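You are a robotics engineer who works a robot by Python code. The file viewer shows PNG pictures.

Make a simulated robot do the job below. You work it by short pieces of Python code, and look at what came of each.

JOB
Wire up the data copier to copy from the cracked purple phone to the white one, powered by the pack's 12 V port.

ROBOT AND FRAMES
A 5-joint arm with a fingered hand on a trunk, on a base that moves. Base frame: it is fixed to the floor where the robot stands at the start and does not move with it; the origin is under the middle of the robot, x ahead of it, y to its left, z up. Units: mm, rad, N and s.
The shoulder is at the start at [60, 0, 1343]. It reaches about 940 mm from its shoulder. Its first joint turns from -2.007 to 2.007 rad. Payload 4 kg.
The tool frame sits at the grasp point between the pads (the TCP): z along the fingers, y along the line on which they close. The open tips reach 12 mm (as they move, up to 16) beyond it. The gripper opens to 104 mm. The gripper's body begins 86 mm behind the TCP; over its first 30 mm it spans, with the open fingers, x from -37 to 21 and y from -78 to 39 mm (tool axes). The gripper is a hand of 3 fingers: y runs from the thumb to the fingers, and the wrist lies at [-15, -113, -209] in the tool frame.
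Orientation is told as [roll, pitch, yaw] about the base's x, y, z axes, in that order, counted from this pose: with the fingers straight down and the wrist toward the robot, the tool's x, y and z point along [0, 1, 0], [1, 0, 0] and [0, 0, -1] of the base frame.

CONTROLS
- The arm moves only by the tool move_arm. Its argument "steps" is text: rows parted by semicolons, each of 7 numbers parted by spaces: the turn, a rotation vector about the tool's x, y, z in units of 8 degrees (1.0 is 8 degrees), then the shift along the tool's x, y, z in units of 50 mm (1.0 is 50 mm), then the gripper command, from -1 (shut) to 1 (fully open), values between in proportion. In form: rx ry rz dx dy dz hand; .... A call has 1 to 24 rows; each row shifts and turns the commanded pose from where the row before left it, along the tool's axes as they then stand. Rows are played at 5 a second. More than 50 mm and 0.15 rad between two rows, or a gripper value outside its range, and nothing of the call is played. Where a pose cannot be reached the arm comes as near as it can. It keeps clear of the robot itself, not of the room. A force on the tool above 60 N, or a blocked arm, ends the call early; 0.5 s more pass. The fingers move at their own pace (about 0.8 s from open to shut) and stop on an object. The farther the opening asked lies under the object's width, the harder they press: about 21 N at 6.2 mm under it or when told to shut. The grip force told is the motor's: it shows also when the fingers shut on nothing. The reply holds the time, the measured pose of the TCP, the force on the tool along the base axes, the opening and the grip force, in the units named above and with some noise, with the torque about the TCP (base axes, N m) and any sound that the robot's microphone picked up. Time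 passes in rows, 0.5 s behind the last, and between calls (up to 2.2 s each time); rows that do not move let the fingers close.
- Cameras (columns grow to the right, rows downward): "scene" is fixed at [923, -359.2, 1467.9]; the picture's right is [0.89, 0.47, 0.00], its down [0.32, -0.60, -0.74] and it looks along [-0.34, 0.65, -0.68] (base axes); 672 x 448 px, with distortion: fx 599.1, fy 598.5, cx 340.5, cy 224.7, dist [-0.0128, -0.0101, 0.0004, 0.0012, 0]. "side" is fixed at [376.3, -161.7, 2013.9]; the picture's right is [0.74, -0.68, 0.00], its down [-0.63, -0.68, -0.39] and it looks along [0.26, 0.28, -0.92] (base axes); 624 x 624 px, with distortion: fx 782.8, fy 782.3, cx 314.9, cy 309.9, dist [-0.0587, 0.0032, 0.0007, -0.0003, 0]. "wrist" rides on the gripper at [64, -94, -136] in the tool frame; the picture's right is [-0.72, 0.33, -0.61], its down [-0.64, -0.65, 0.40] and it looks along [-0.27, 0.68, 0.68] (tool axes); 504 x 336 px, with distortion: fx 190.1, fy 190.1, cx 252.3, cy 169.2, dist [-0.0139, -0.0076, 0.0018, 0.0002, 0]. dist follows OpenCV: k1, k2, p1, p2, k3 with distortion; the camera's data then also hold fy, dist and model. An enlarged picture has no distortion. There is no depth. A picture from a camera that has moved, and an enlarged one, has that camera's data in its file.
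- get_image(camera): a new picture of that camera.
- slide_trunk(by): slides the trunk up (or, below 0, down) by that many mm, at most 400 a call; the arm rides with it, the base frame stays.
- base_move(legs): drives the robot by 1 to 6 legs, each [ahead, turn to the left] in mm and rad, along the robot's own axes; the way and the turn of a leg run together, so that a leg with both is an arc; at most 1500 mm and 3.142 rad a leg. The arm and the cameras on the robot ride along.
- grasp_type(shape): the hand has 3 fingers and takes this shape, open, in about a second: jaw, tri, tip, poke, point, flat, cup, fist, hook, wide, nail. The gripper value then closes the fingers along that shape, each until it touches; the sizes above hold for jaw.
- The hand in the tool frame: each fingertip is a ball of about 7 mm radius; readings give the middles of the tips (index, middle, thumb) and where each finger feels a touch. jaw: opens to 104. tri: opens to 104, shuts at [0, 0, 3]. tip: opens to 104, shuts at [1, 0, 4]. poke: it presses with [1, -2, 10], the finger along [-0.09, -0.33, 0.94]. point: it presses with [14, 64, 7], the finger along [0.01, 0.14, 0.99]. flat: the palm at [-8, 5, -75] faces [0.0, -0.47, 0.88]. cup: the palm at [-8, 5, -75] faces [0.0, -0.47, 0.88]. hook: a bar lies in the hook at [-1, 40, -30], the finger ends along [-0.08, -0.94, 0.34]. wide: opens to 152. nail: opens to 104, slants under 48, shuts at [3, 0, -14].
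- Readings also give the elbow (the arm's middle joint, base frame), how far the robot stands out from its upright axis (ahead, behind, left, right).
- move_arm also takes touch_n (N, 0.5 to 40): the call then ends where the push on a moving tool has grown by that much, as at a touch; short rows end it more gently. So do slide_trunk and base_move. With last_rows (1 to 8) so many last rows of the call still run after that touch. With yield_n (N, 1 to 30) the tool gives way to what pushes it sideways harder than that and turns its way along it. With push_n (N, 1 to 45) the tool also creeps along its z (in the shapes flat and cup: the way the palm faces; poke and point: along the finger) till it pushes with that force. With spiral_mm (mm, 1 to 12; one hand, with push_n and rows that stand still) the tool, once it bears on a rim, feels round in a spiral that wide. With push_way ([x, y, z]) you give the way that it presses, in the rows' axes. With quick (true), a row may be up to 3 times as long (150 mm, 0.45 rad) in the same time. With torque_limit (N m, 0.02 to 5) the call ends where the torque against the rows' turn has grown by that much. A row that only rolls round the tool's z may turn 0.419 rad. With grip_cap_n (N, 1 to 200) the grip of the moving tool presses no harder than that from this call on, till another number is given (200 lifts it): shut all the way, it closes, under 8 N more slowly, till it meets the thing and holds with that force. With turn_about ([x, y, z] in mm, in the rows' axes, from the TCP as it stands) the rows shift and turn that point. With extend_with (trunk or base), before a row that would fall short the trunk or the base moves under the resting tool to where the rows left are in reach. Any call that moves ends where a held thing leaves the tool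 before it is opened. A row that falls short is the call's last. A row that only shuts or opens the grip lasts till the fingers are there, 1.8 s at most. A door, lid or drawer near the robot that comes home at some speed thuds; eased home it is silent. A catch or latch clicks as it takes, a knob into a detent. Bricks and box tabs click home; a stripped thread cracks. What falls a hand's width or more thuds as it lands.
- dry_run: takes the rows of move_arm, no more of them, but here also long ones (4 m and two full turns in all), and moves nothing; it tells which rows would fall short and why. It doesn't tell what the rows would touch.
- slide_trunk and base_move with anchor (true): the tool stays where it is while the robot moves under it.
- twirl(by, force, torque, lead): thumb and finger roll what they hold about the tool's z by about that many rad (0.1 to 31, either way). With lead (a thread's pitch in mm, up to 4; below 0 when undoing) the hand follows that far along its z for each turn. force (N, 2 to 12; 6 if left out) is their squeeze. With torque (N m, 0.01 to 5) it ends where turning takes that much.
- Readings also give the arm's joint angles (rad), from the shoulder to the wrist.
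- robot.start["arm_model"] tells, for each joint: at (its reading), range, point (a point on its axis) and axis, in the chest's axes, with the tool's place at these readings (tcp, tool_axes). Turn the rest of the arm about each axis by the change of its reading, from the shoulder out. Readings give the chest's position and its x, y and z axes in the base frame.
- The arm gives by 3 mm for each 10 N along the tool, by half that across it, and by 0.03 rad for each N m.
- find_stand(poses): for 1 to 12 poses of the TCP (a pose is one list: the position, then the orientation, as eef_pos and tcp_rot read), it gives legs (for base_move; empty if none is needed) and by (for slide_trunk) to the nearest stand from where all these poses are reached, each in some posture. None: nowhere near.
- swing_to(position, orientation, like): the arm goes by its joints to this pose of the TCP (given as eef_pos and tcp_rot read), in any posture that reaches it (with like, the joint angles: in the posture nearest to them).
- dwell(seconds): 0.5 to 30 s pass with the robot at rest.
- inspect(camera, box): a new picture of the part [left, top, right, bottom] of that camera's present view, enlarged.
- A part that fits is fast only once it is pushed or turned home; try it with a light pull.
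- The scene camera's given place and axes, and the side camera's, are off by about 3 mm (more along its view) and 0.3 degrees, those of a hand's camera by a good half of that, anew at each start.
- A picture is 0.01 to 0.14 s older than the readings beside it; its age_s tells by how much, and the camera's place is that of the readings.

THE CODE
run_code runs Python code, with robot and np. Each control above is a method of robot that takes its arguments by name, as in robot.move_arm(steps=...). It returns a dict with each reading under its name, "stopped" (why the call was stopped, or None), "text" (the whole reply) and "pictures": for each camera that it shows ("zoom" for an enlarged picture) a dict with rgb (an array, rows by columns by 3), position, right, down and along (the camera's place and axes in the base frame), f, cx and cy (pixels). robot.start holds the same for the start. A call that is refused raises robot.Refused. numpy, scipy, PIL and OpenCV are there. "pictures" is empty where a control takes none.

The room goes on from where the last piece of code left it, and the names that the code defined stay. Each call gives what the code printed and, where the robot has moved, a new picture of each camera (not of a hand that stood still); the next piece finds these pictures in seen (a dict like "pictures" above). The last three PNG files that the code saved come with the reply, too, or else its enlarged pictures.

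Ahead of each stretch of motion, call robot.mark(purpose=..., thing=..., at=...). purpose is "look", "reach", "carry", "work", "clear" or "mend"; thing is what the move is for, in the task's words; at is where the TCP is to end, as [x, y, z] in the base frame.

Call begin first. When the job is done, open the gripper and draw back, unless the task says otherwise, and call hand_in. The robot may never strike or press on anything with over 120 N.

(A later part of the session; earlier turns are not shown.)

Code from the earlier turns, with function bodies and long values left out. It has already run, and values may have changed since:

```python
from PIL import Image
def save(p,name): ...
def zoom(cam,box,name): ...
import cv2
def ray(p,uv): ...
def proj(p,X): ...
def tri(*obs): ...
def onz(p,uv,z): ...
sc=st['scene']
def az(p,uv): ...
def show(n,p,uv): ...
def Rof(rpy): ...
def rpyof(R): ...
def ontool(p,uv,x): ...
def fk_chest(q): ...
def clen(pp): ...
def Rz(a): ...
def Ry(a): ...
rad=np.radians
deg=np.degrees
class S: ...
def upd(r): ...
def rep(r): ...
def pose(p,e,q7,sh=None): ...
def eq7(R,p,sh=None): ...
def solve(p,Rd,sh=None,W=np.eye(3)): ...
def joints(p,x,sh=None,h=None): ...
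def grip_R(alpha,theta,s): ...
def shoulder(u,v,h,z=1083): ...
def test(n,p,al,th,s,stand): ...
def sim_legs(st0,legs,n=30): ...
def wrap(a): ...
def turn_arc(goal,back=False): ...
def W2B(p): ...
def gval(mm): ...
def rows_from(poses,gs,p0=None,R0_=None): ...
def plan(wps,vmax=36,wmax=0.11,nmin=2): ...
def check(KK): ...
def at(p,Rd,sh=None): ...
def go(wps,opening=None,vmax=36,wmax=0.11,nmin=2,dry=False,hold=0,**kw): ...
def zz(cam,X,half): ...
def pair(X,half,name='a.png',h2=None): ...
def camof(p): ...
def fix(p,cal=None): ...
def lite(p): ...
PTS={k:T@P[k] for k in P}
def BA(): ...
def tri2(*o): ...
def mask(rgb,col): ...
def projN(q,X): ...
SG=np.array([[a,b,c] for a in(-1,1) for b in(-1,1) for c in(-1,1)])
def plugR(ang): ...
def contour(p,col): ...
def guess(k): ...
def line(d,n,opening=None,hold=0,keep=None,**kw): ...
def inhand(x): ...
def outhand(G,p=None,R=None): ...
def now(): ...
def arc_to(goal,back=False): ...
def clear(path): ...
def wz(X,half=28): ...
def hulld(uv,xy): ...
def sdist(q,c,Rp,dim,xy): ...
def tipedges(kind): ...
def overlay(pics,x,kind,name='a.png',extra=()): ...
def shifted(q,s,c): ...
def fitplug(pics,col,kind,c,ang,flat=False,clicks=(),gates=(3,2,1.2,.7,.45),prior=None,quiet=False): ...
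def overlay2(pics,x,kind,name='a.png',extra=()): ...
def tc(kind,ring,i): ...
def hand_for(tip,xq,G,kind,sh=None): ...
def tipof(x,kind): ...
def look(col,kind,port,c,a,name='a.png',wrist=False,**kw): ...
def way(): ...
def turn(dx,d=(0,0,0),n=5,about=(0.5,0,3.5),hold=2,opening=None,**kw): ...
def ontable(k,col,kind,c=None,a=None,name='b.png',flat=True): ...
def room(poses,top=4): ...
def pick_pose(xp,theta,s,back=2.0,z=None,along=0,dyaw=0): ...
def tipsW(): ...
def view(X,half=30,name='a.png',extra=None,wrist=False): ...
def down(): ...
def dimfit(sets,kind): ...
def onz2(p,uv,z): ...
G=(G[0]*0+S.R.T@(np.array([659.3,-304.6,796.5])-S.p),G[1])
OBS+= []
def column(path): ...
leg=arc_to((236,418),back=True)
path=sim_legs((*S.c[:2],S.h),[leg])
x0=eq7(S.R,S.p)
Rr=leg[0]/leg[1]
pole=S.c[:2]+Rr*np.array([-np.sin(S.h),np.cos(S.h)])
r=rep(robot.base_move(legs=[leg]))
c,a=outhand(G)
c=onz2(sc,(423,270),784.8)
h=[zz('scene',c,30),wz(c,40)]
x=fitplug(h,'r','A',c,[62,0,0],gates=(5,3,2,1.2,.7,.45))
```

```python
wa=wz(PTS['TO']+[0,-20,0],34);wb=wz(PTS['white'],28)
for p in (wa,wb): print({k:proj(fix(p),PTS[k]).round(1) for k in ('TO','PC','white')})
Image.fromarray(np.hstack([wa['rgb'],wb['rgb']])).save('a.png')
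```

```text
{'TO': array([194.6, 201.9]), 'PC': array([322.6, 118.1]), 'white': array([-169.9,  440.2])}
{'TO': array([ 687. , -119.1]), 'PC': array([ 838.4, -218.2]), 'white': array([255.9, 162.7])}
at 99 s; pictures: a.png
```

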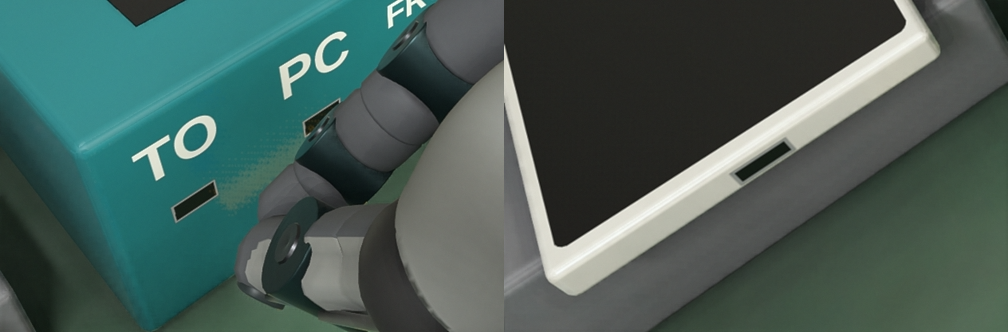

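```python
h=[zz('scene',c,22),wz(c,30)]
x=fitplug(h,'r','A',[750,-224,786],[56,3,-8],gates=(4,3,2,1.2,.7,.45),prior=lambda x:x[6:]*20);overlay2(h,x,'A')
xrA=x.copy();Rp=plugR(x[3:6]);print((x[:3]+(SG*[14,8.5,4.5])@Rp.T))
for th in (0,5,10,15,20,45): 
    p,xq,R,err=pick_pose(xrA,th,-1,z=793);print(th,err,joints(p,xq))
```

```text
c [ 751.11 -228.36  787.18] yaw/pitch/roll [ 55.07  -1.43 -12.38] wrist shift [ 0.   -0.49] n [254, 208] rms 0.49
[[ 750.66 -245.19  784.95]
 [ 749.2  -243.91  793.74]
 [ 736.99 -235.76  781.31]
 [ 735.54 -234.47  790.1 ]
 [ 766.69 -222.24  784.26]
 [ 765.23 -220.96  793.04]
 [ 753.02 -212.81  780.61]
 [ 751.57 -211.52  789.4 ]]
0 [ 9.38 -2.54  6.58] {'q': array([-1.43,  1.22,  0.83,  0.48,  0.28]), 'D': 666, 'rho': np.float64(-15.2), 'W': array([ 635., -224., 1002.])}
5 [ 6.18 -1.69  4.54] {'q': array([-1.43,  1.2 ,  0.87,  0.43,  0.33]), 'D': 660, 'rho': np.float64(-15.3), 'W': array([ 629., -224.,  999.])}
10 [ 3.12 -0.86  2.41] {'q': array([-1.43,  1.18,  0.92,  0.38,  0.38]), 'D': 655, 'rho': np.float64(-15.4), 'W': array([ 623., -224.,  995.])}
15 [ 0.22 -0.06  0.18] {'q': array([-1.42,  1.16,  0.97,  0.32,  0.43]), 'D': 648, 'rho': np.float64(-15.5), 'W': array([ 616., -223.,  991.])}
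20 [-2.49  0.7  -2.18] {'q': array([-1.42,  1.14,  1.02,  0.26,  0.48]), 'D': 642, 'rho': np.float64(-15.6), 'W': array([ 609., -223.,  986.])}
45 [-11.75   3.4  -15.74] {'q': array([-1.41,  1.09,  1.26, -0.14,  0.77]), 'D': 604, 'rho': np.float64(-16.2), 'W': array([ 566., -216.,  946.])}
at 99 s; pictures: a.png
```

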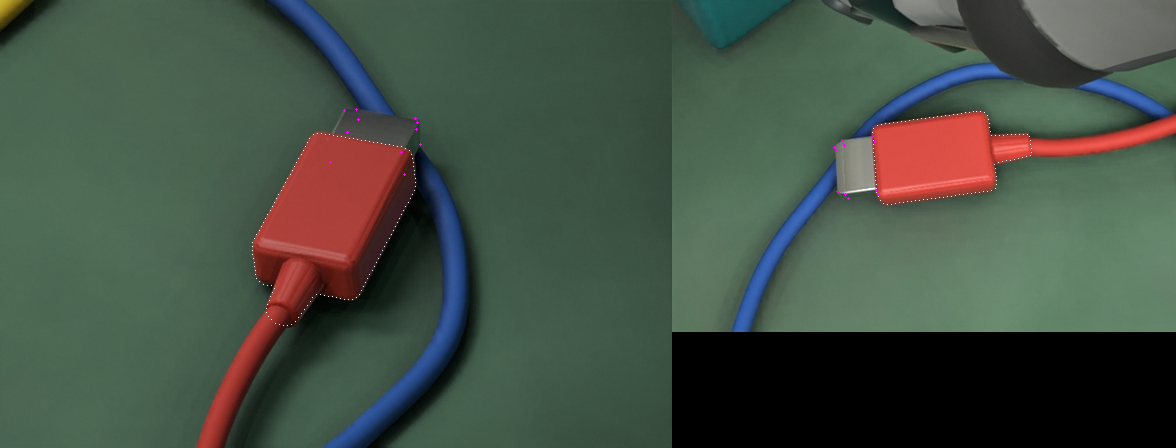

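```python
leg=[650*rad(26.5),rad(26.5)];path=sim_legs((*S.c[:2],S.h),[leg]);u_,v_,h_=path[-1];print(path[-1],clear(path))
shn=shoulder(u_,v_,deg(h_),S.sh[2])
pv=np.array([np.cos(rad(55)),np.sin(rad(55)),0]);pG=xrA[:3]-7*pv;pG[2]=793
xq,R,err=solve(pG,grip_R(55,45,-1),shn);print(err,joints(pG,xq,shn,h_))
pre=np.r_[S.c[:2],0]+Rz(S.h-h_)@(pG-8*pv-[u_,v_,0]);pre[2]=835;print(pre)
robot.mark(purpose="mend",thing="red cable's wide plug, fallen on the table",at=W2B(pG))
r=go([(pre,xq)],opening=22,vmax=22,grip_cap_n=3)
r=rep(robot.base_move(legs=[leg]))
h=view(xrA[:3],34,wrist=True)
```

```text
[  32.98 -287.14   -1.23] (179, (470, -3), (1, 9))
[-1.07 -0.11 -1.55] {'q': array([-1.34,  0.94,  1.66, -0.43,  1.01]), 'D': 524, 'rho': np.float64(5.9), 'W': array([ 561., -291.,  931.])}
[ 656.99 -265.85  835.  ]
rows 7 qmin [-1.41  0.84  1.44 -0.38  1.01] qmax [-1.33  0.88  1.71 -0.15  1.03] Dmax 572 ok
t 100.8 stop None | p [ 655.19 -266.88  835.4 ] F [-0.48 -0.14 -0.5 ] open 21.0 grip 0.1 tips [-0.8, 18.2, 4.3] [-0.1, -18.8, 2.7]
   base [   1.18    9.19 1047.  ] -97.14 q [-1.33  0.83  0.    1.72  0.   -0.38  1.  ] {"joints allow a turn about the tool's z of": [0.0, 0.0]}
   miss [-1.81 -1.03  0.4 ] [-0.16  0.13  0.12]
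t 103.0 stop None | p [ 740.7  -237.96  835.2 ] F [0.25 0.68 0.2 ] open 21.0 grip 0.1 tips [-0.8, 18.2, 4.3] [-0.1, -18.8, 2.7]
   base [  32.63 -285.85 1047.3 ] -70.55 q [-1.33  0.83  0.    1.72  0.   -0.38  1.  ] {}
at 103 s; pictures: scene, wrist, side, a.png
```

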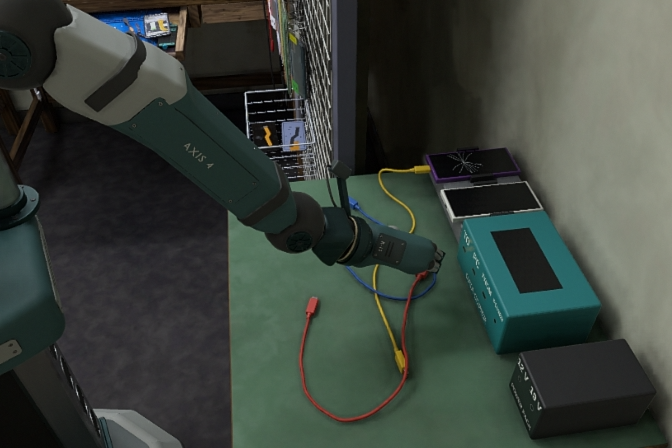

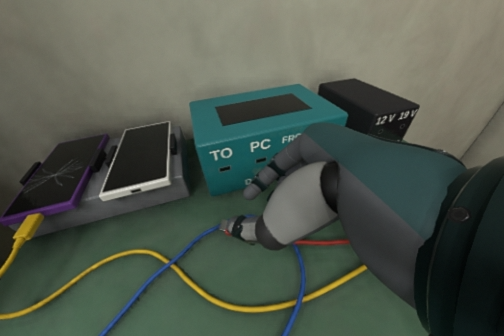

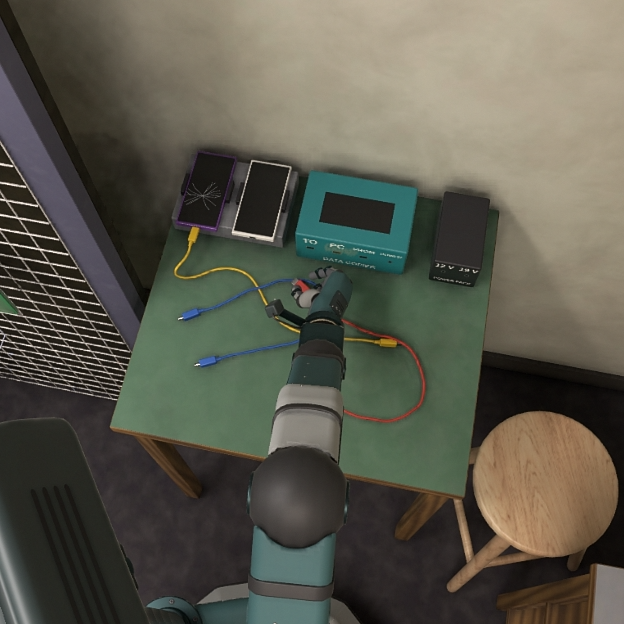

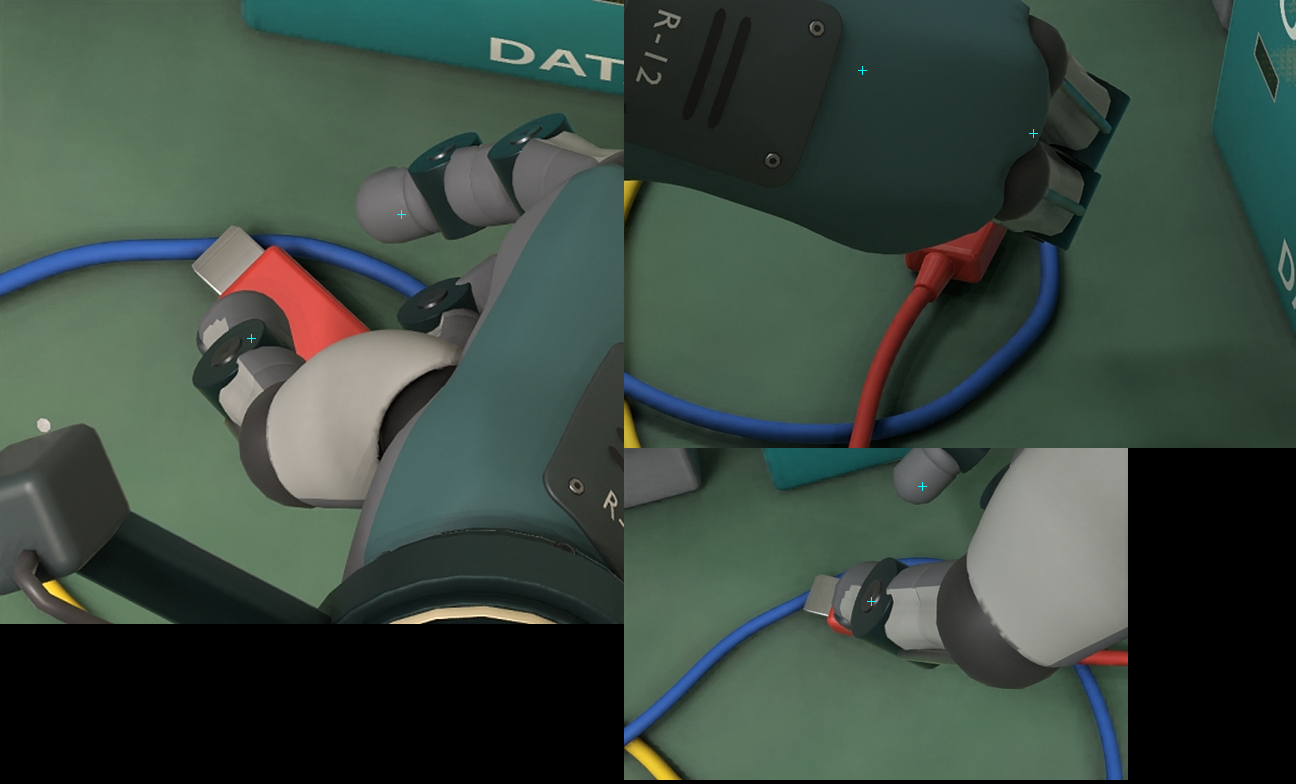

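```python
xt=xrA.copy()
pG,xG,RG_,err=pick_pose(xt,44,-1,z=795,back=5.5);pG=pG-RG_[:,1]*1.6+[-0.8,-1.0,0];print(err)
r=go([(pG+[0,0,14],xG),(pG,xG)],vmax=9,hold=2);print(r.get('touch'),tipsW())
h=view(xrA[:3],26,wrist=True)
```

```text
[-0.95 -0.1  -1.33]
rows 7 qmin [-1.33  0.84  1.67 -0.42  0.99] qmax [-1.33  0.93  1.71 -0.38  1.  ] Dmax 522 ok
t 104.9 stop None | p [ 744.07 -234.23  794.9 ] F [-0.7  -0.11  0.2 ] open 21.0 grip 0.0 tips [-0.8, 18.2, 4.3] [-0.1, -18.8, 2.7]
   base [  32.57 -285.93 1047.3 ] -70.55 q [-1.33  0.93  0.    1.67  0.   -0.41  0.99] {'mean force': [-0.06, 0.33, 0.77], "joints allow a turn about the tool's z of": [0.0, 0.0]}
   miss [ 0.24  0.58 -0.08] [ 0.01  0.06 -0.19]
None [array([ 760.14, -243.16,  791.4 ]), array([ 730.01, -221.65,  792.68])]
at 105 s; pictures: scene, wrist, side, a.png
```

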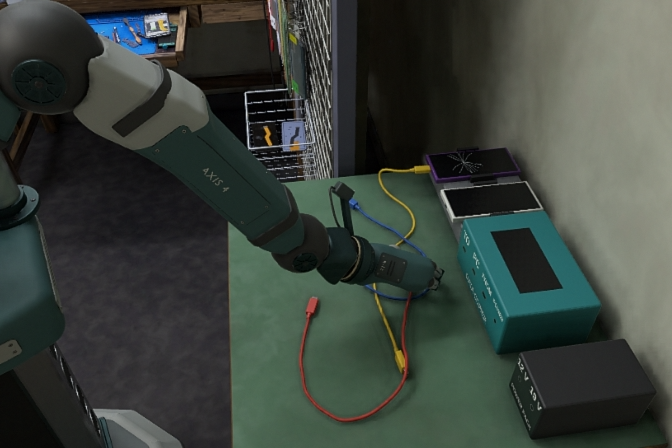

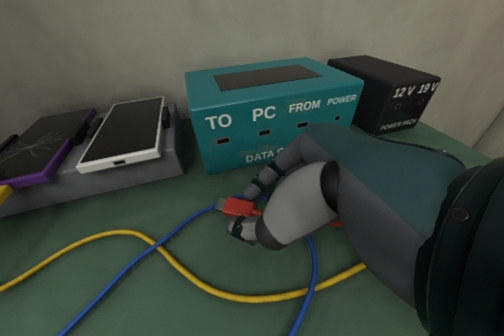

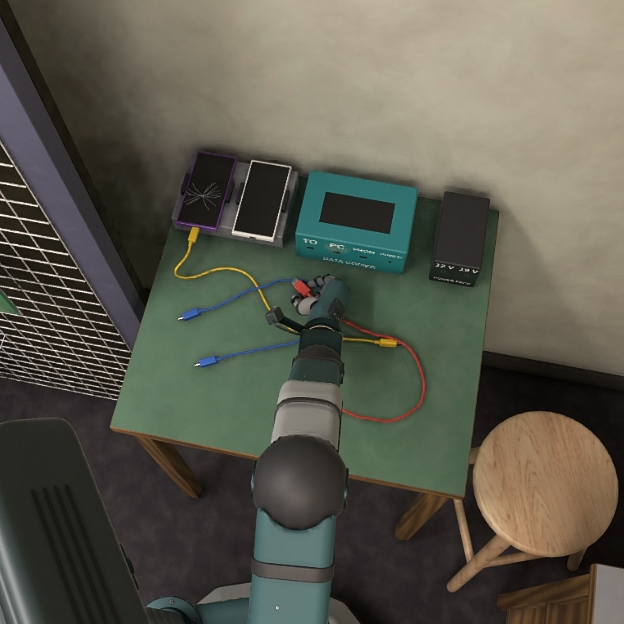

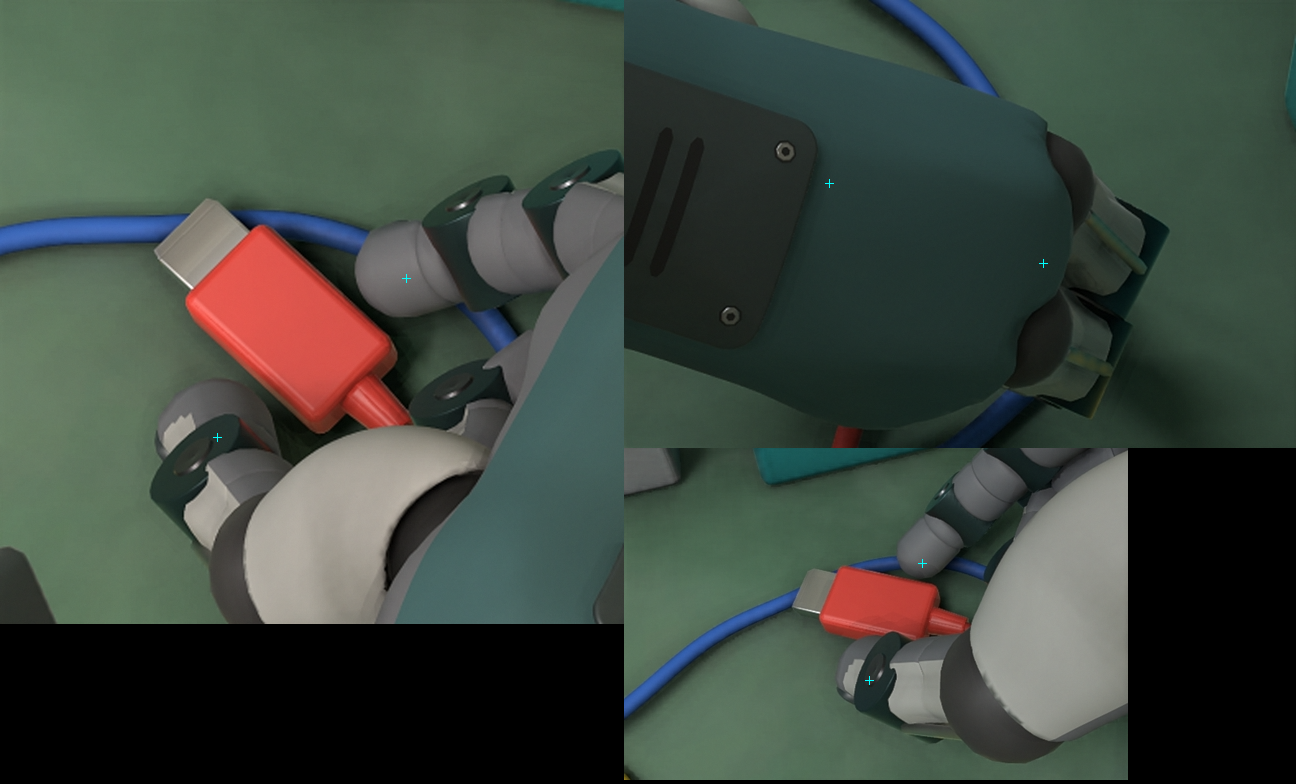

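```python
r=turn((0,0),d=-S.R[:,1]*1.3+[0,0,-3],n=3,hold=3,push_n=3,push_way=down(),grip_cap_n=3);print(r.get('touch'),tipsW())
r=turn((0,0),n=1,hold=4,opening=0);print(r.get('touch'),tipsW())
c=xrA[:3]
h=[zz('side',c,24),wz(c,34)]
x=fitplug(h,'r','A',c,[55,0,-6],prior=lambda x:(x[6:]-[0.8,-0.8])*3);overlay2(h,x,'A',extra=tipsW())
```

```text
turn [-0.   -0.    0.07] cam z 933.1
t 106.3 stop None | p [ 742.19 -234.09  792.1 ] F [-1.48 -2.51  3.2 ] open 21.0 grip 0.0 tips [-0.8, 18.2, 4.3] [1.3, -18.2, 4.0]
   base [  32.17 -286.13 1047.3 ] -70.56 q [-1.33  0.94  0.    1.67  0.   -0.42  1.  ] {'mean force': [0.19, -1.87, 4.08], 'touch': [None, None, [-5.1, -18.8, 10.6]], "joints allow a turn about the tool's z of": [0.0, 0.0]}
   went [-1.88  0.14 -2.8 ] mean F [-0.96 -1.62  4.08]
[None, None, [-5.1, -18.8, 10.6]] [array([ 758.31, -242.94,  788.61]), array([ 729.7 , -220.37,  789.91])]
   turn [-0.  0.  0.] cam z 933.0
t 107.7 stop None | p [ 742.18 -233.59  792.  ] F [-1.72  0.53  2.3 ] open 14.3 grip 3.3 tips [1.3, 12.9, 4.0] [1.1, -16.6, 3.6]
   base [  32.21 -285.91 1047.3 ] -70.54 q [-1.33  0.94  0.    1.67  0.   -0.42  1.  ] {'mean force': [-0.83, -1.36, 3.49], 'touch': [[-0.5, 8.6, 4.6], None, [-1.6, -13.2, 8.1]], "joints allow a turn about the tool's z of": [0.0, 0.0]}
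   went [-0.   0.5 -0.1] mean F [-1.47 -0.6   3.49]
[[-0.5, 8.6, 4.6], None, [-1.6, -13.2, 8.1]] [array([ 754.79, -238.24,  790.12]), array([ 730.74, -221.15,  789.98])]
c [ 748.35 -224.98  785.63] yaw/pitch/roll [ 54.66  -2.4  -11.81] wrist shift [ 3.14 -1.22] n [225, 157] rms 0.39
at 108 s; pictures: scene, wrist, side, a.png
```

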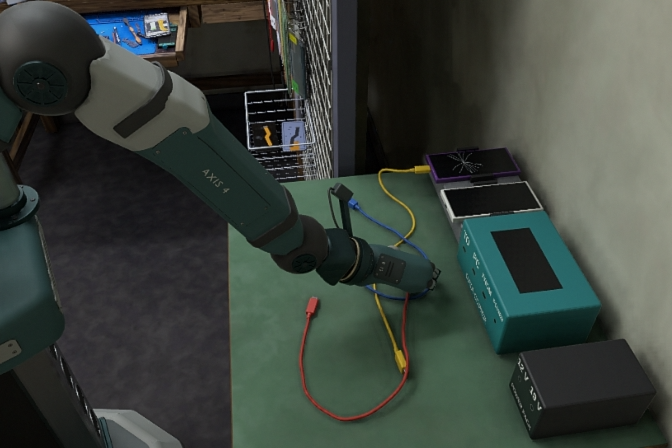

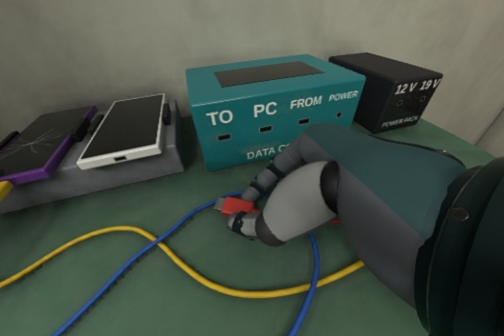

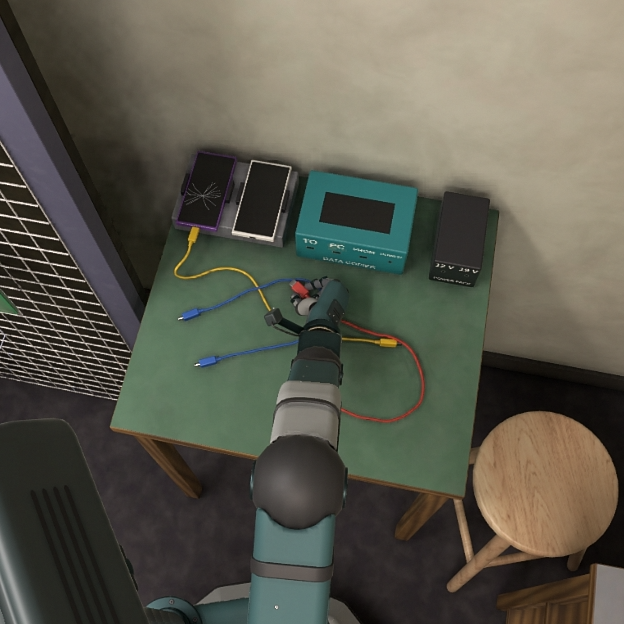

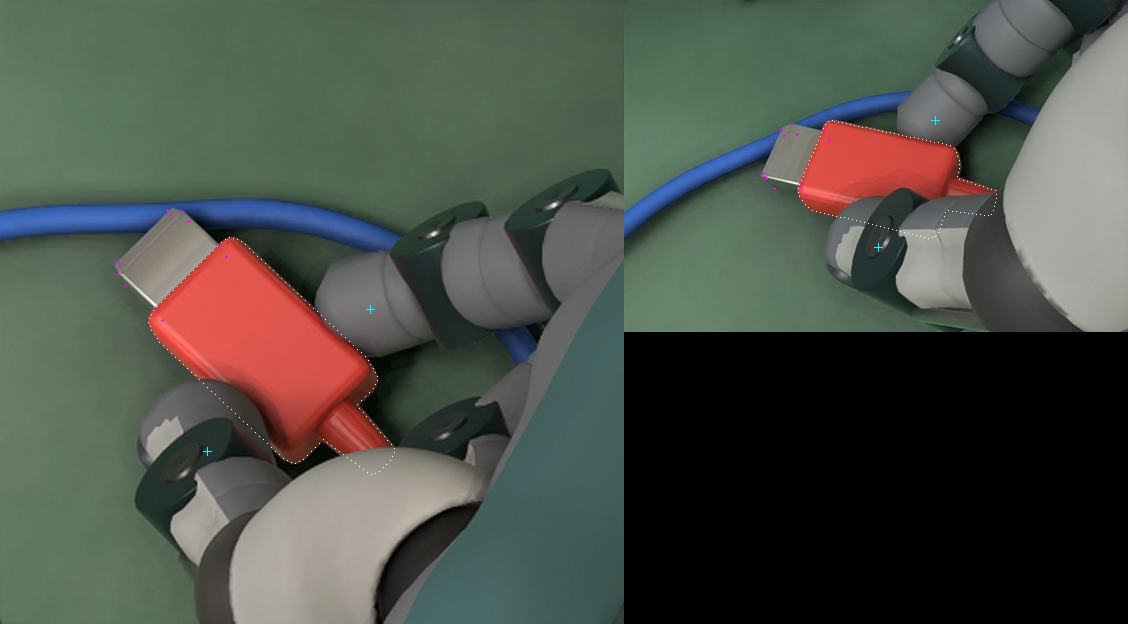

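```python
x=fitplug(h,'r','A',[747.8,-225,787],[55,-2,-12],prior=lambda x:np.r_[(x[2]-787)*20]);G=inhand(x);print(G[0],[plugR(x[3:6]).T@(t-x[:3]) for t in tipsW()])
robot.mark(purpose="carry",thing="red cable's wide plug to the copier's TO port",at=W2B([775,-230,835]))
r=turn((0,0),d=[0,1,11],n=4,hold=0);
r=turn((0,0),d=[0,0,2],n=1,hold=4,grip_cap_n=9);print(r.get('touch'))
c,a=outhand(G);print(c,a)
h=[zz('side',c,24),wz(c,34)]
ws=S.wshift.copy()
x=fitplug(h,'r','A',c,a,prior=lambda x:(x[6:]-ws)*3);overlay2(h,x,'A',extra=tipsW());print([plugR(x[3:6]).T@(t-x[:3]) for t in tipsW()])
```

```text
c [ 747.74 -225.13  787.  ] yaw/pitch/roll [ 54.6   -2.39 -12.21] wrist shift [ 3.04 -0.77] n [224, 156] rms 0.14
[ 3.9  -0.57 10.58] [array([ -6.72, -13.64,  -0.04]), array([-6.73, 15.22,  6.06])]
   turn [-0.   -0.    0.08] cam z 943.9
t 108.8 stop None | p [ 742.97 -234.04  800.8 ] F [-0.55 -0.58 -0.9 ] open 14.0 grip 3.2 tips [1.3, 12.9, 4.0] [-0.3, -15.4, 3.8]
   base [  32.43 -285.95 1047.3 ] -70.55 q [-1.33  0.92  0.    1.67  0.   -0.4   0.99] {'touch': [[0.4, 7.7, 4.1], None, [0.3, -9.0, 3.7]], "joints allow a turn about the tool's z of": [0.0, 0.0]}
   went [ 0.78 -0.45  8.8 ] mean F [0. 0. 0.]
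   turn [-0.  0.  0.] cam z 944.1
t 109.9 stop None | p [ 742.99 -234.68  803.5 ] F [-0.62  0.33  0.4 ] open 12.8 grip 4.2 tips [1.3, 12.9, 4.0] [0.2, -15.4, 3.4]
   base [  32.57 -285.93 1047.3 ] -70.55 q [-1.33  0.91  0.    1.67  0.   -0.4   0.99] {'mean force': [0.04, -0.25, -0.32], 'touch': [[0.7, 8.1, 4.8], None, [-0.4, -9.3, 3.0]], "joints allow a turn about the tool's z of": [0.0, 0.0]}
   went [ 0.03 -0.64  2.7 ] mean F [-0.12 -0.23 -0.32]
[[0.7, 8.1, 4.8], None, [-0.4, -9.3, 3.0]]
[ 748.54 -226.24  798.46] [np.float64(54.542473595512554), np.float64(-2.61740160499957), np.float64(-12.092854029189692)]
c [ 749.62 -225.96  796.11] yaw/pitch/roll [58.38 -2.98 -9.22] wrist shift [ 1.52 -0.97] n [223, 162] rms 0.27
[array([ -8.54, -12.75,   3.03]), array([-7.43, 15.27,  7.08])]
at 110 s; pictures: scene, wrist, side, a.png
```

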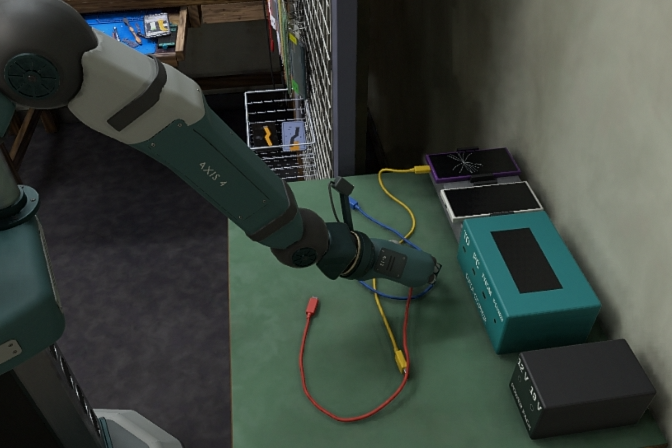

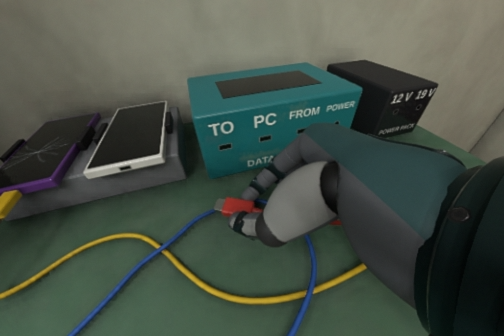

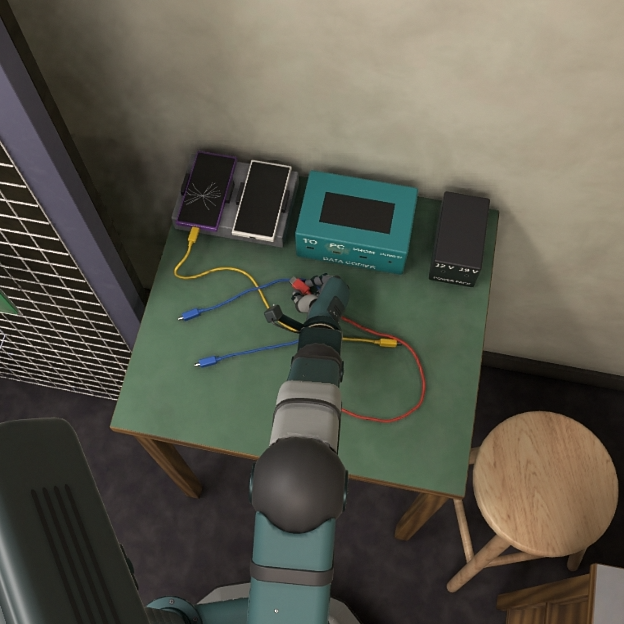

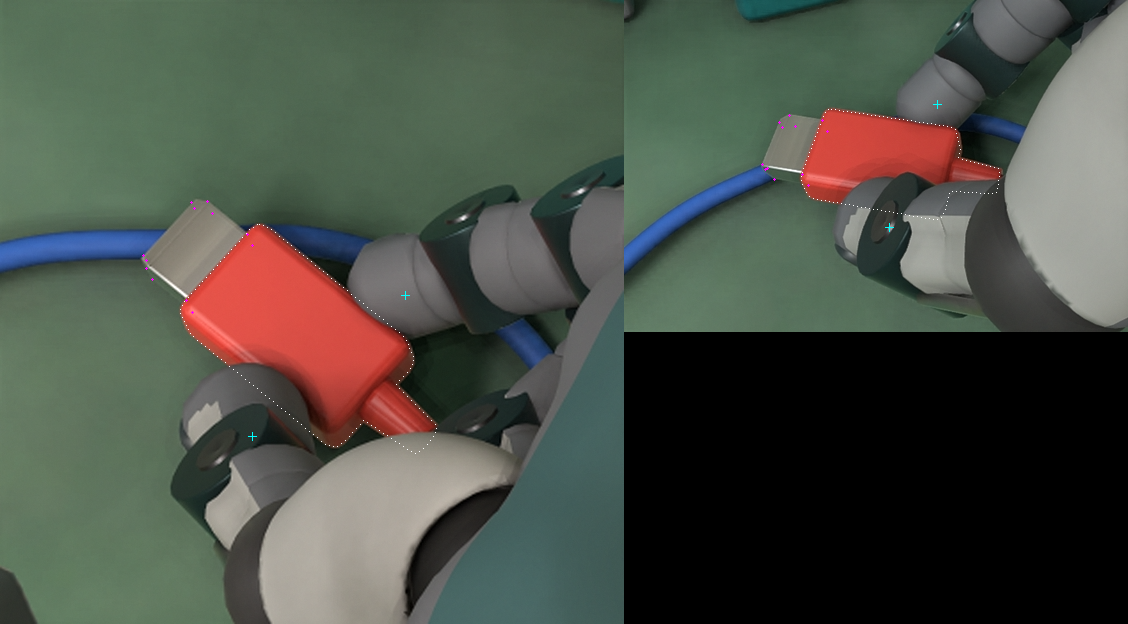

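```python
G=inhand(x)
hs=zz('side',[750,-245,782],40);hsc=zz('scene',[745,-255,782],36);hw=wz([745,-255,782],70)
pp=[]
for p in (hs,hsc,hw):
    m=mask(p['rgb'],'b');dt=cv2.distanceTransform(m,cv2.DIST_L2,5);mx=cv2.dilate(dt,np.ones((5,5)))
    yy,xx=np.nonzero((dt>=mx-0.3)&(dt>3));q=fix(p)
    X=np.array([(lambda o,d:o+d*(782.2-o[2])/d[2])(*ray(q,(u_,v_))) for u_,v_ in list(zip(xx,yy))[::3]]);pp.append(X)
im=np.full((600,600,3),255,np.uint8)
f=lambda X:(int((-190-X[1])*5),int((800-X[0])*5))
for k in range(680,801,10): cv2.line(im,f((k,-190)),f((k,-310)),(220,220,220));cv2.putText(im,str(k),f((k,-190)),0,.4,(0,0,0))
for k in range(-310,-189,10): cv2.line(im,f((680,k)),f((800,k)),(220,220,220));cv2.putText(im,str(k),f((682,k)),0,.35,(0,0,0))
for X,col in zip(pp,[(255,0,0),(0,160,0),(0,0,255)]):
    for Y in X: cv2.circle(im,f(Y),1,col,-1)
for t in tipsW(): cv2.circle(im,f(t),35,(0,0,0))
cv2.polylines(im,[np.array([f(x[:3]+plugR(x[3:6])@s) for s in [(14,8.5,0),(14,-8.5,0),(-14,-8.5,0),(-14,8.5,0)]])],True,(255,0,0))
Image.fromarray(im).save('a.png')
```

```text
at 110 s; pictures: a.png
```

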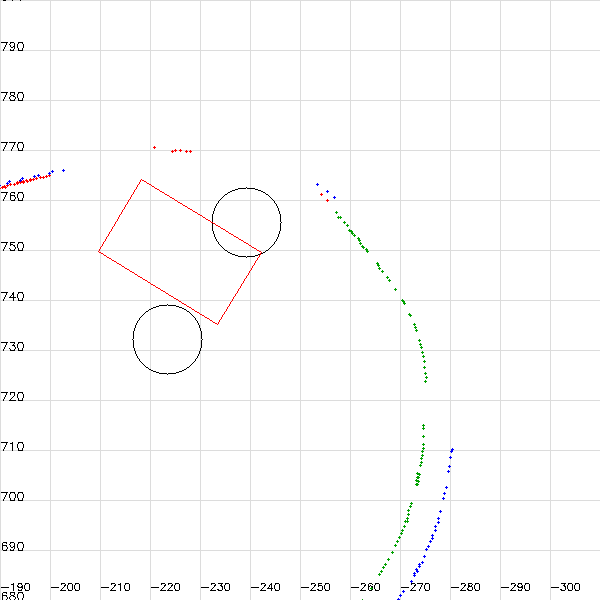

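```python
d=np.array([764.4,-250.2,0])-x[:3];d[2]=0
robot.mark(purpose="mend",thing="red cable's wide plug, to seat it deeper in the pinch",at=W2B(S.p+d+[0,0,-11]))
x0=eq7(S.R,S.p)
r=go([(S.p+d*.75+[0,0,-1],x0),(S.p+d+[0,0,-5],x0)],vmax=7,hold=1,grip_cap_n=3)
c,a=outhand(G);h=[zz('side',c,24),wz(c,34)]
x=fitplug(h,'r','A',c,a,prior=lambda x:(x[6:]-ws)*3);overlay2(h,x,'A','b.png',extra=tipsW())
r=turn((0,0),d=[0,0,-9],n=9,hold=1,touch_n=11);print(r.get('touch'),tipsW())
c,a=outhand(G);c[2]=789;h=[zz('side',c,24),wz(c,34)]
x=fitplug(h,'r','A',c,[a[0],0,-3],prior=lambda x:(x[6:]-ws)*3);overlay2(h,x,'A',extra=tipsW());print([plugR(x[3:6]).T@(t-x[:3]) for t in tipsW()])
```

```text
rows 6 qmin [-1.33  0.91  1.62 -0.4   0.99] qmax [-1.3   0.94  1.67 -0.38  0.99] Dmax 532 ok
t 111.5 stop None | p [ 757.53 -257.44  799.1 ] F [ 0.28  0.04 -0.4 ] open 12.8 grip 2.8 tips [0.3, 14.4, 3.9] [1.0, -15.6, 2.6]
   base [  32.57 -285.93 1047.3 ] -70.55 q [-1.3   0.94  0.    1.62  0.   -0.38  0.99] {'touch': [[0.2, 8.7, 4.8], None, [0.3, -9.2, 3.2]], "joints allow a turn about the tool's z of": [0.0, 0.0]}
   miss [-0.24  1.48  0.6 ] [-0.21 -0.11  0.19]
c [ 765.1  -250.23  789.65] yaw/pitch/roll [55.16 -1.91 -7.86] wrist shift [ 3.34 -2.83] n [222, 160] rms 0.35
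   turn [0. 0. 0.] cam z 931.1
t 113.7 stop None | p [ 756.23 -257.35  792.1 ] F [-0.97 -0.65  4.5 ] open 13.8 grip 2.8 tips [1.0, 11.6, 3.1] [2.2, -13.7, 2.7]
   base [  32.07 -285.93 1047.3 ] -70.55 q [-1.3   0.96  0.    1.62  0.   -0.39  0.99] {'touch': [[0.6, 8.6, 3.3], None, [-2.3, -12.7, 8.3]], "joints allow a turn about the tool's z of": [0.0, 0.0]}
   went [-1.3   0.09 -7.  ] mean F [0. 0. 0.]
[[0.6, 8.6, 3.3], None, [-2.3, -12.7, 8.3]] [array([ 767.12, -262.28,  790.66]), array([ 747.59, -246.17,  791.49])]
c [ 764.91 -249.97  786.57] yaw/pitch/roll [50.47 -0.45 -5.41] wrist shift [ 2.24 -2.83] n [211, 130] rms 0.38
[array([-8.12, -9.88,  3.1 ]), array([-8.14, 15.25,  6.32])]
at 114 s; pictures: scene, wrist, side, b.png, a.png
```

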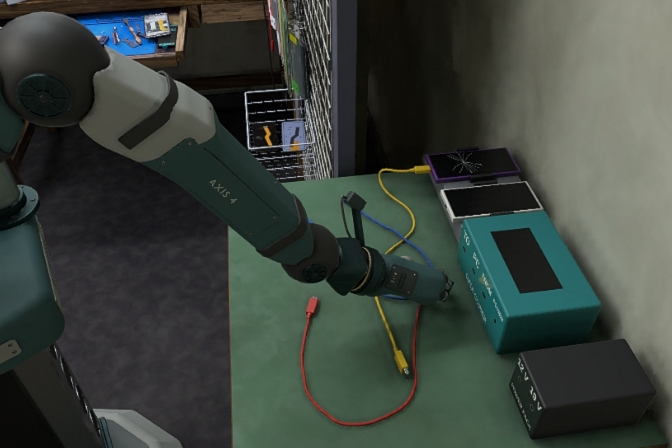

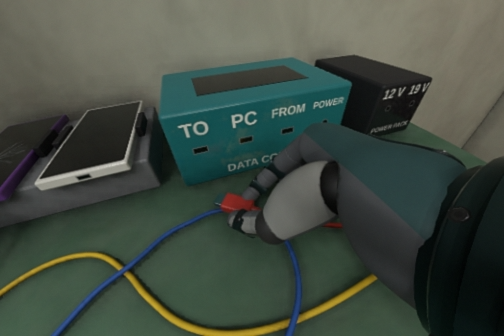

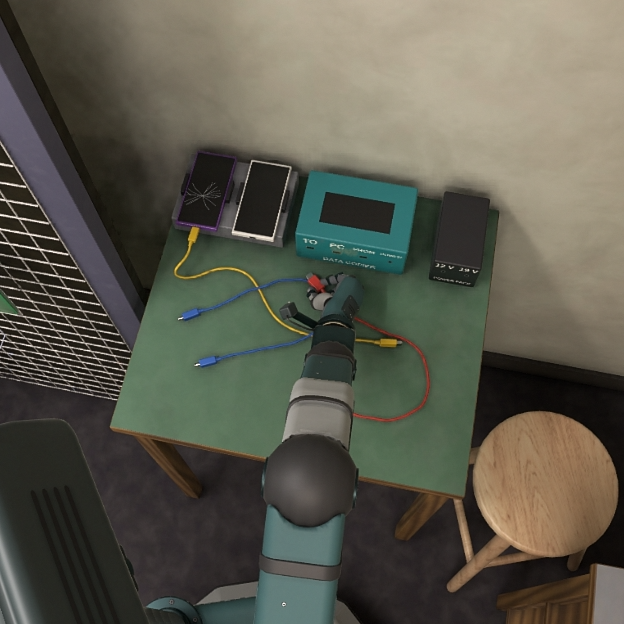

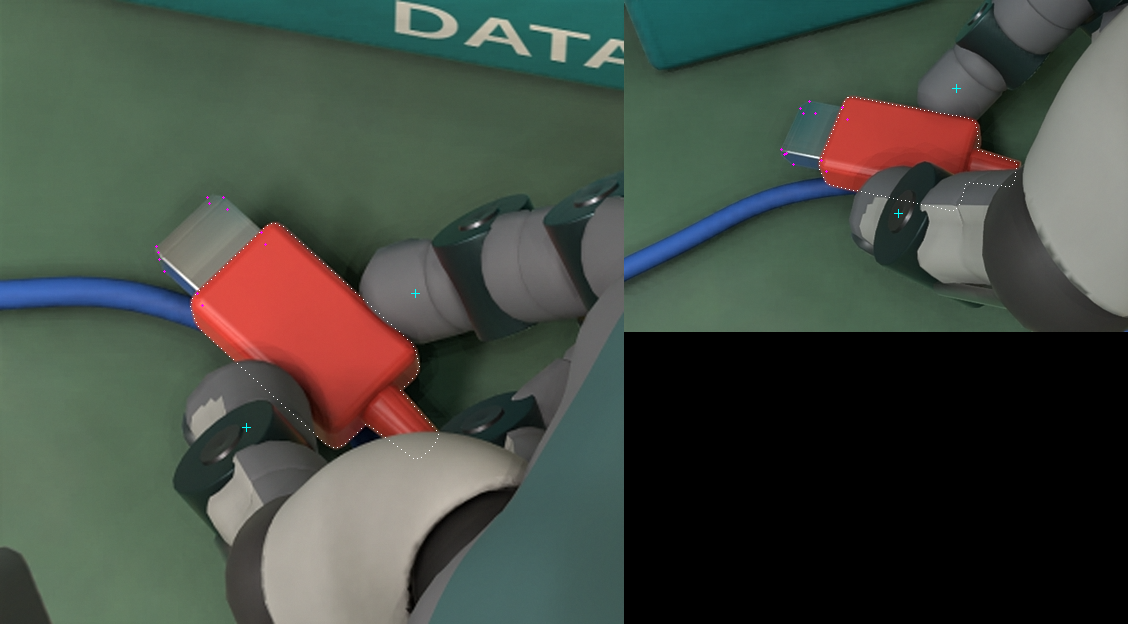

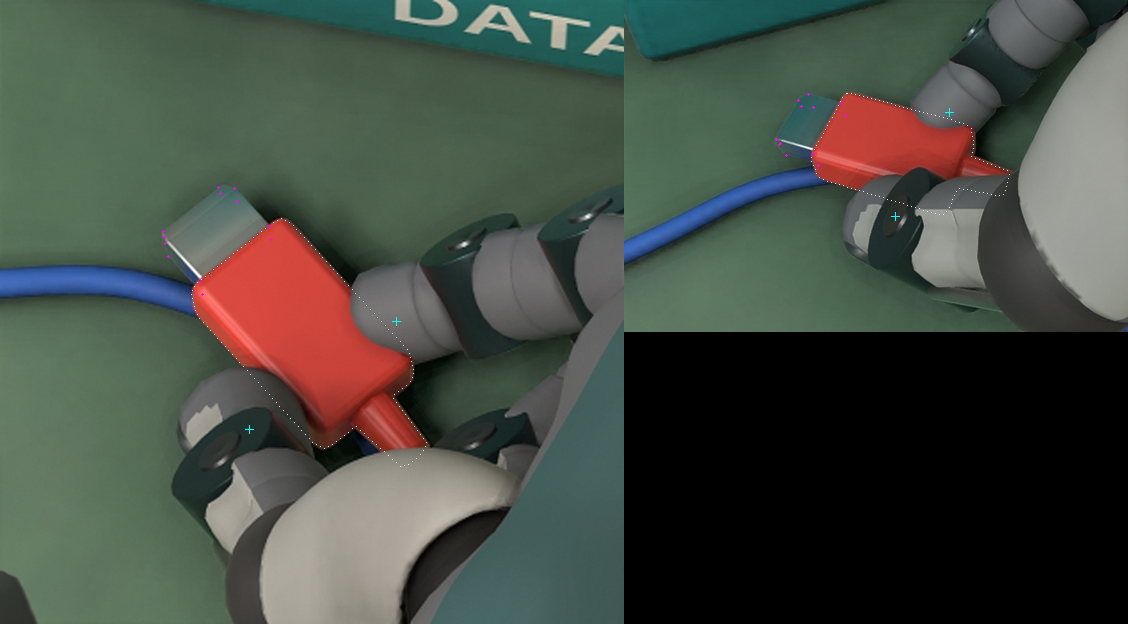

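```python
h=[zz('side',x[:3],18),wz(x[:3],28)]
for r0 in (-10,5,20,30):
    xx=fitplug(h,'r','A',[764.5,-250,787.5],[51,0,r0],prior=lambda x:(x[6:]-[2.6,-1.5])*2,gates=(2,1.2,.7,.45))
    if r0==20: overlay2(h,xx,'A')
Image.fromarray(np.hstack([h[0]['rgb'],np.array(Image.fromarray(h[1]['rgb']).resize((947,624),Image.BICUBIC))])).save('b.png')
```

```text
c [ 760.65 -250.4   795.95] yaw/pitch/roll [49.67 -2.22 -4.62] wrist shift [0.56 2.22] n [257, 73] rms 0.48
c [ 760.66 -250.4   795.91] yaw/pitch/roll [49.67 -2.22 -4.6 ] wrist shift [0.57 2.2 ] n [257, 74] rms 0.48
c [ 765.2  -249.59  785.94] yaw/pitch/roll [51.04  2.09  1.68] wrist shift [ 2.27 -3.05] n [247, 138] rms 0.25
c [ 763.97 -249.86  788.48] yaw/pitch/roll [53.77 11.75 16.68] wrist shift [ 1.98 -1.54] n [241, 109] rms 0.18
at 117 s; pictures: a.png, b.png
```

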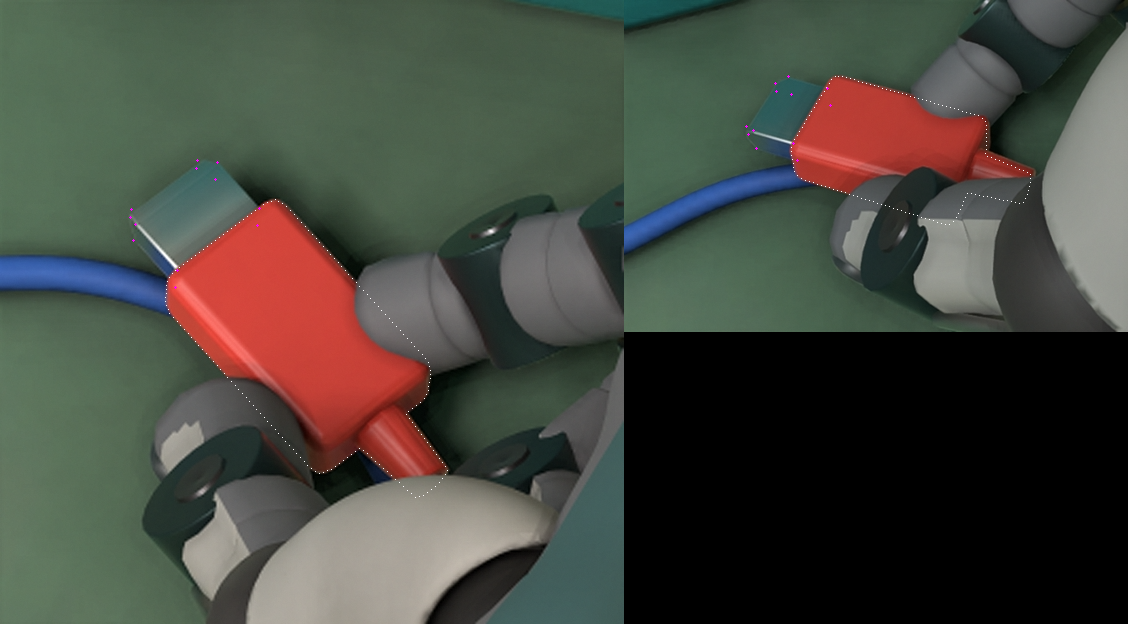

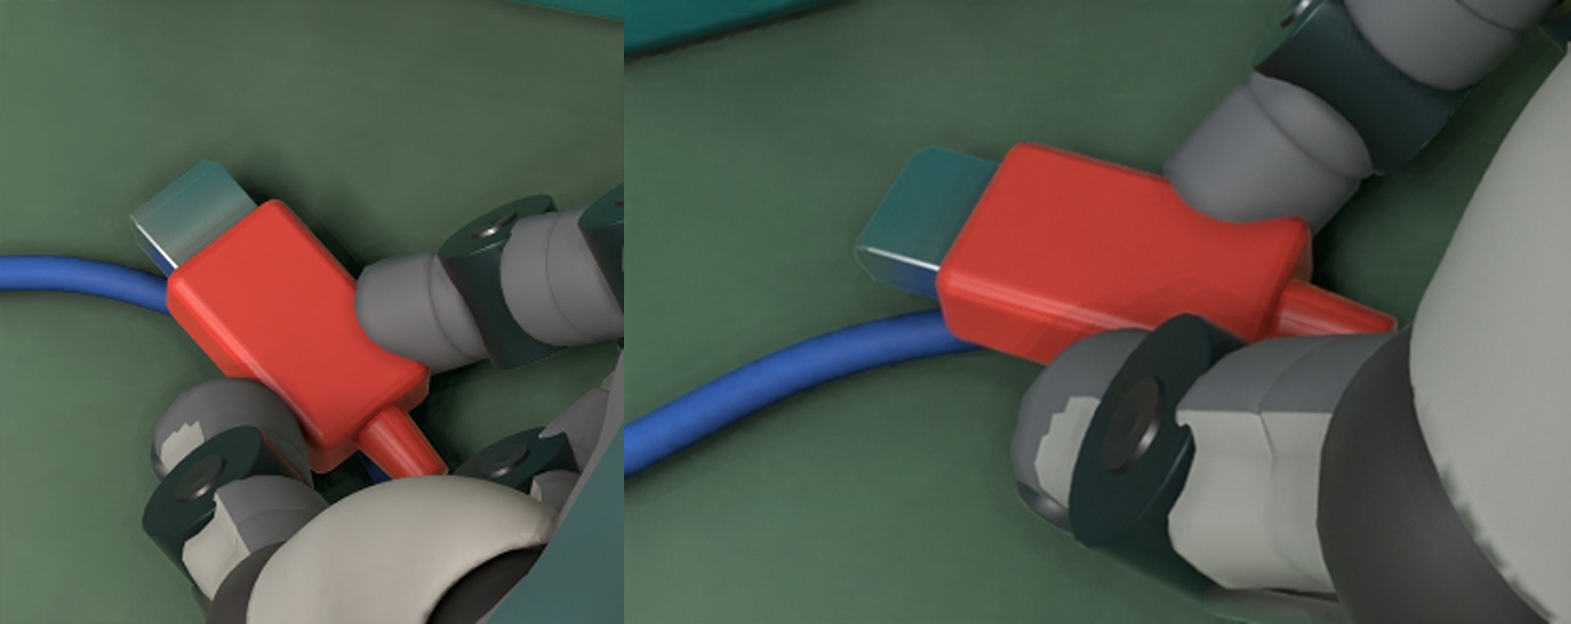

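```python
r=turn((0,0),d=[0,0,1.8],n=1,hold=2,opening=24)
c=np.array([764,-250,787.5])
h=[zz('side',c,20),zz('scene',c,24),wz(c,30)]
for a0 in ([53,0,0],[53,5,15]):
    x=fitplug(h,'r','A',c,a0,prior=lambda x:(x[6:]-[2.0,-1.5])*2)
overlay2(h,x,'A',extra=tipsW())
```

```text
turn [0. 0. 0.] cam z 934.9
t 119.8 stop None | p [ 757.29 -257.26  791.  ] F [-0.31 -0.76  0.  ] open 22.6 grip 0.1 tips [1.2, 18.3, 4.6] [2.4, -19.1, 3.0]
   base [  32.57 -285.93 1047.3 ] -70.56 q [-1.3   0.96  0.    1.62  0.   -0.39  0.99] {'mean force': [-0.06, -0.26, 1.26], "joints allow a turn about the tool's z of": [0.0, 0.0]}
   went [ 1.06  0.09 -1.1 ] mean F [-0.2  -0.17  1.26]
c [ 765.77 -250.05  787.45] yaw/pitch/roll [51.99  0.33  6.8 ] wrist shift [ 1.86 -1.55] n [354, 0, 234] rms 0.13
c [ 765.77 -250.05  787.45] yaw/pitch/roll [52.    0.33  6.81] wrist shift [ 1.86 -1.55] n [354, 0, 234] rms 0.13
at 120 s; pictures: scene, wrist, side, a.png
```

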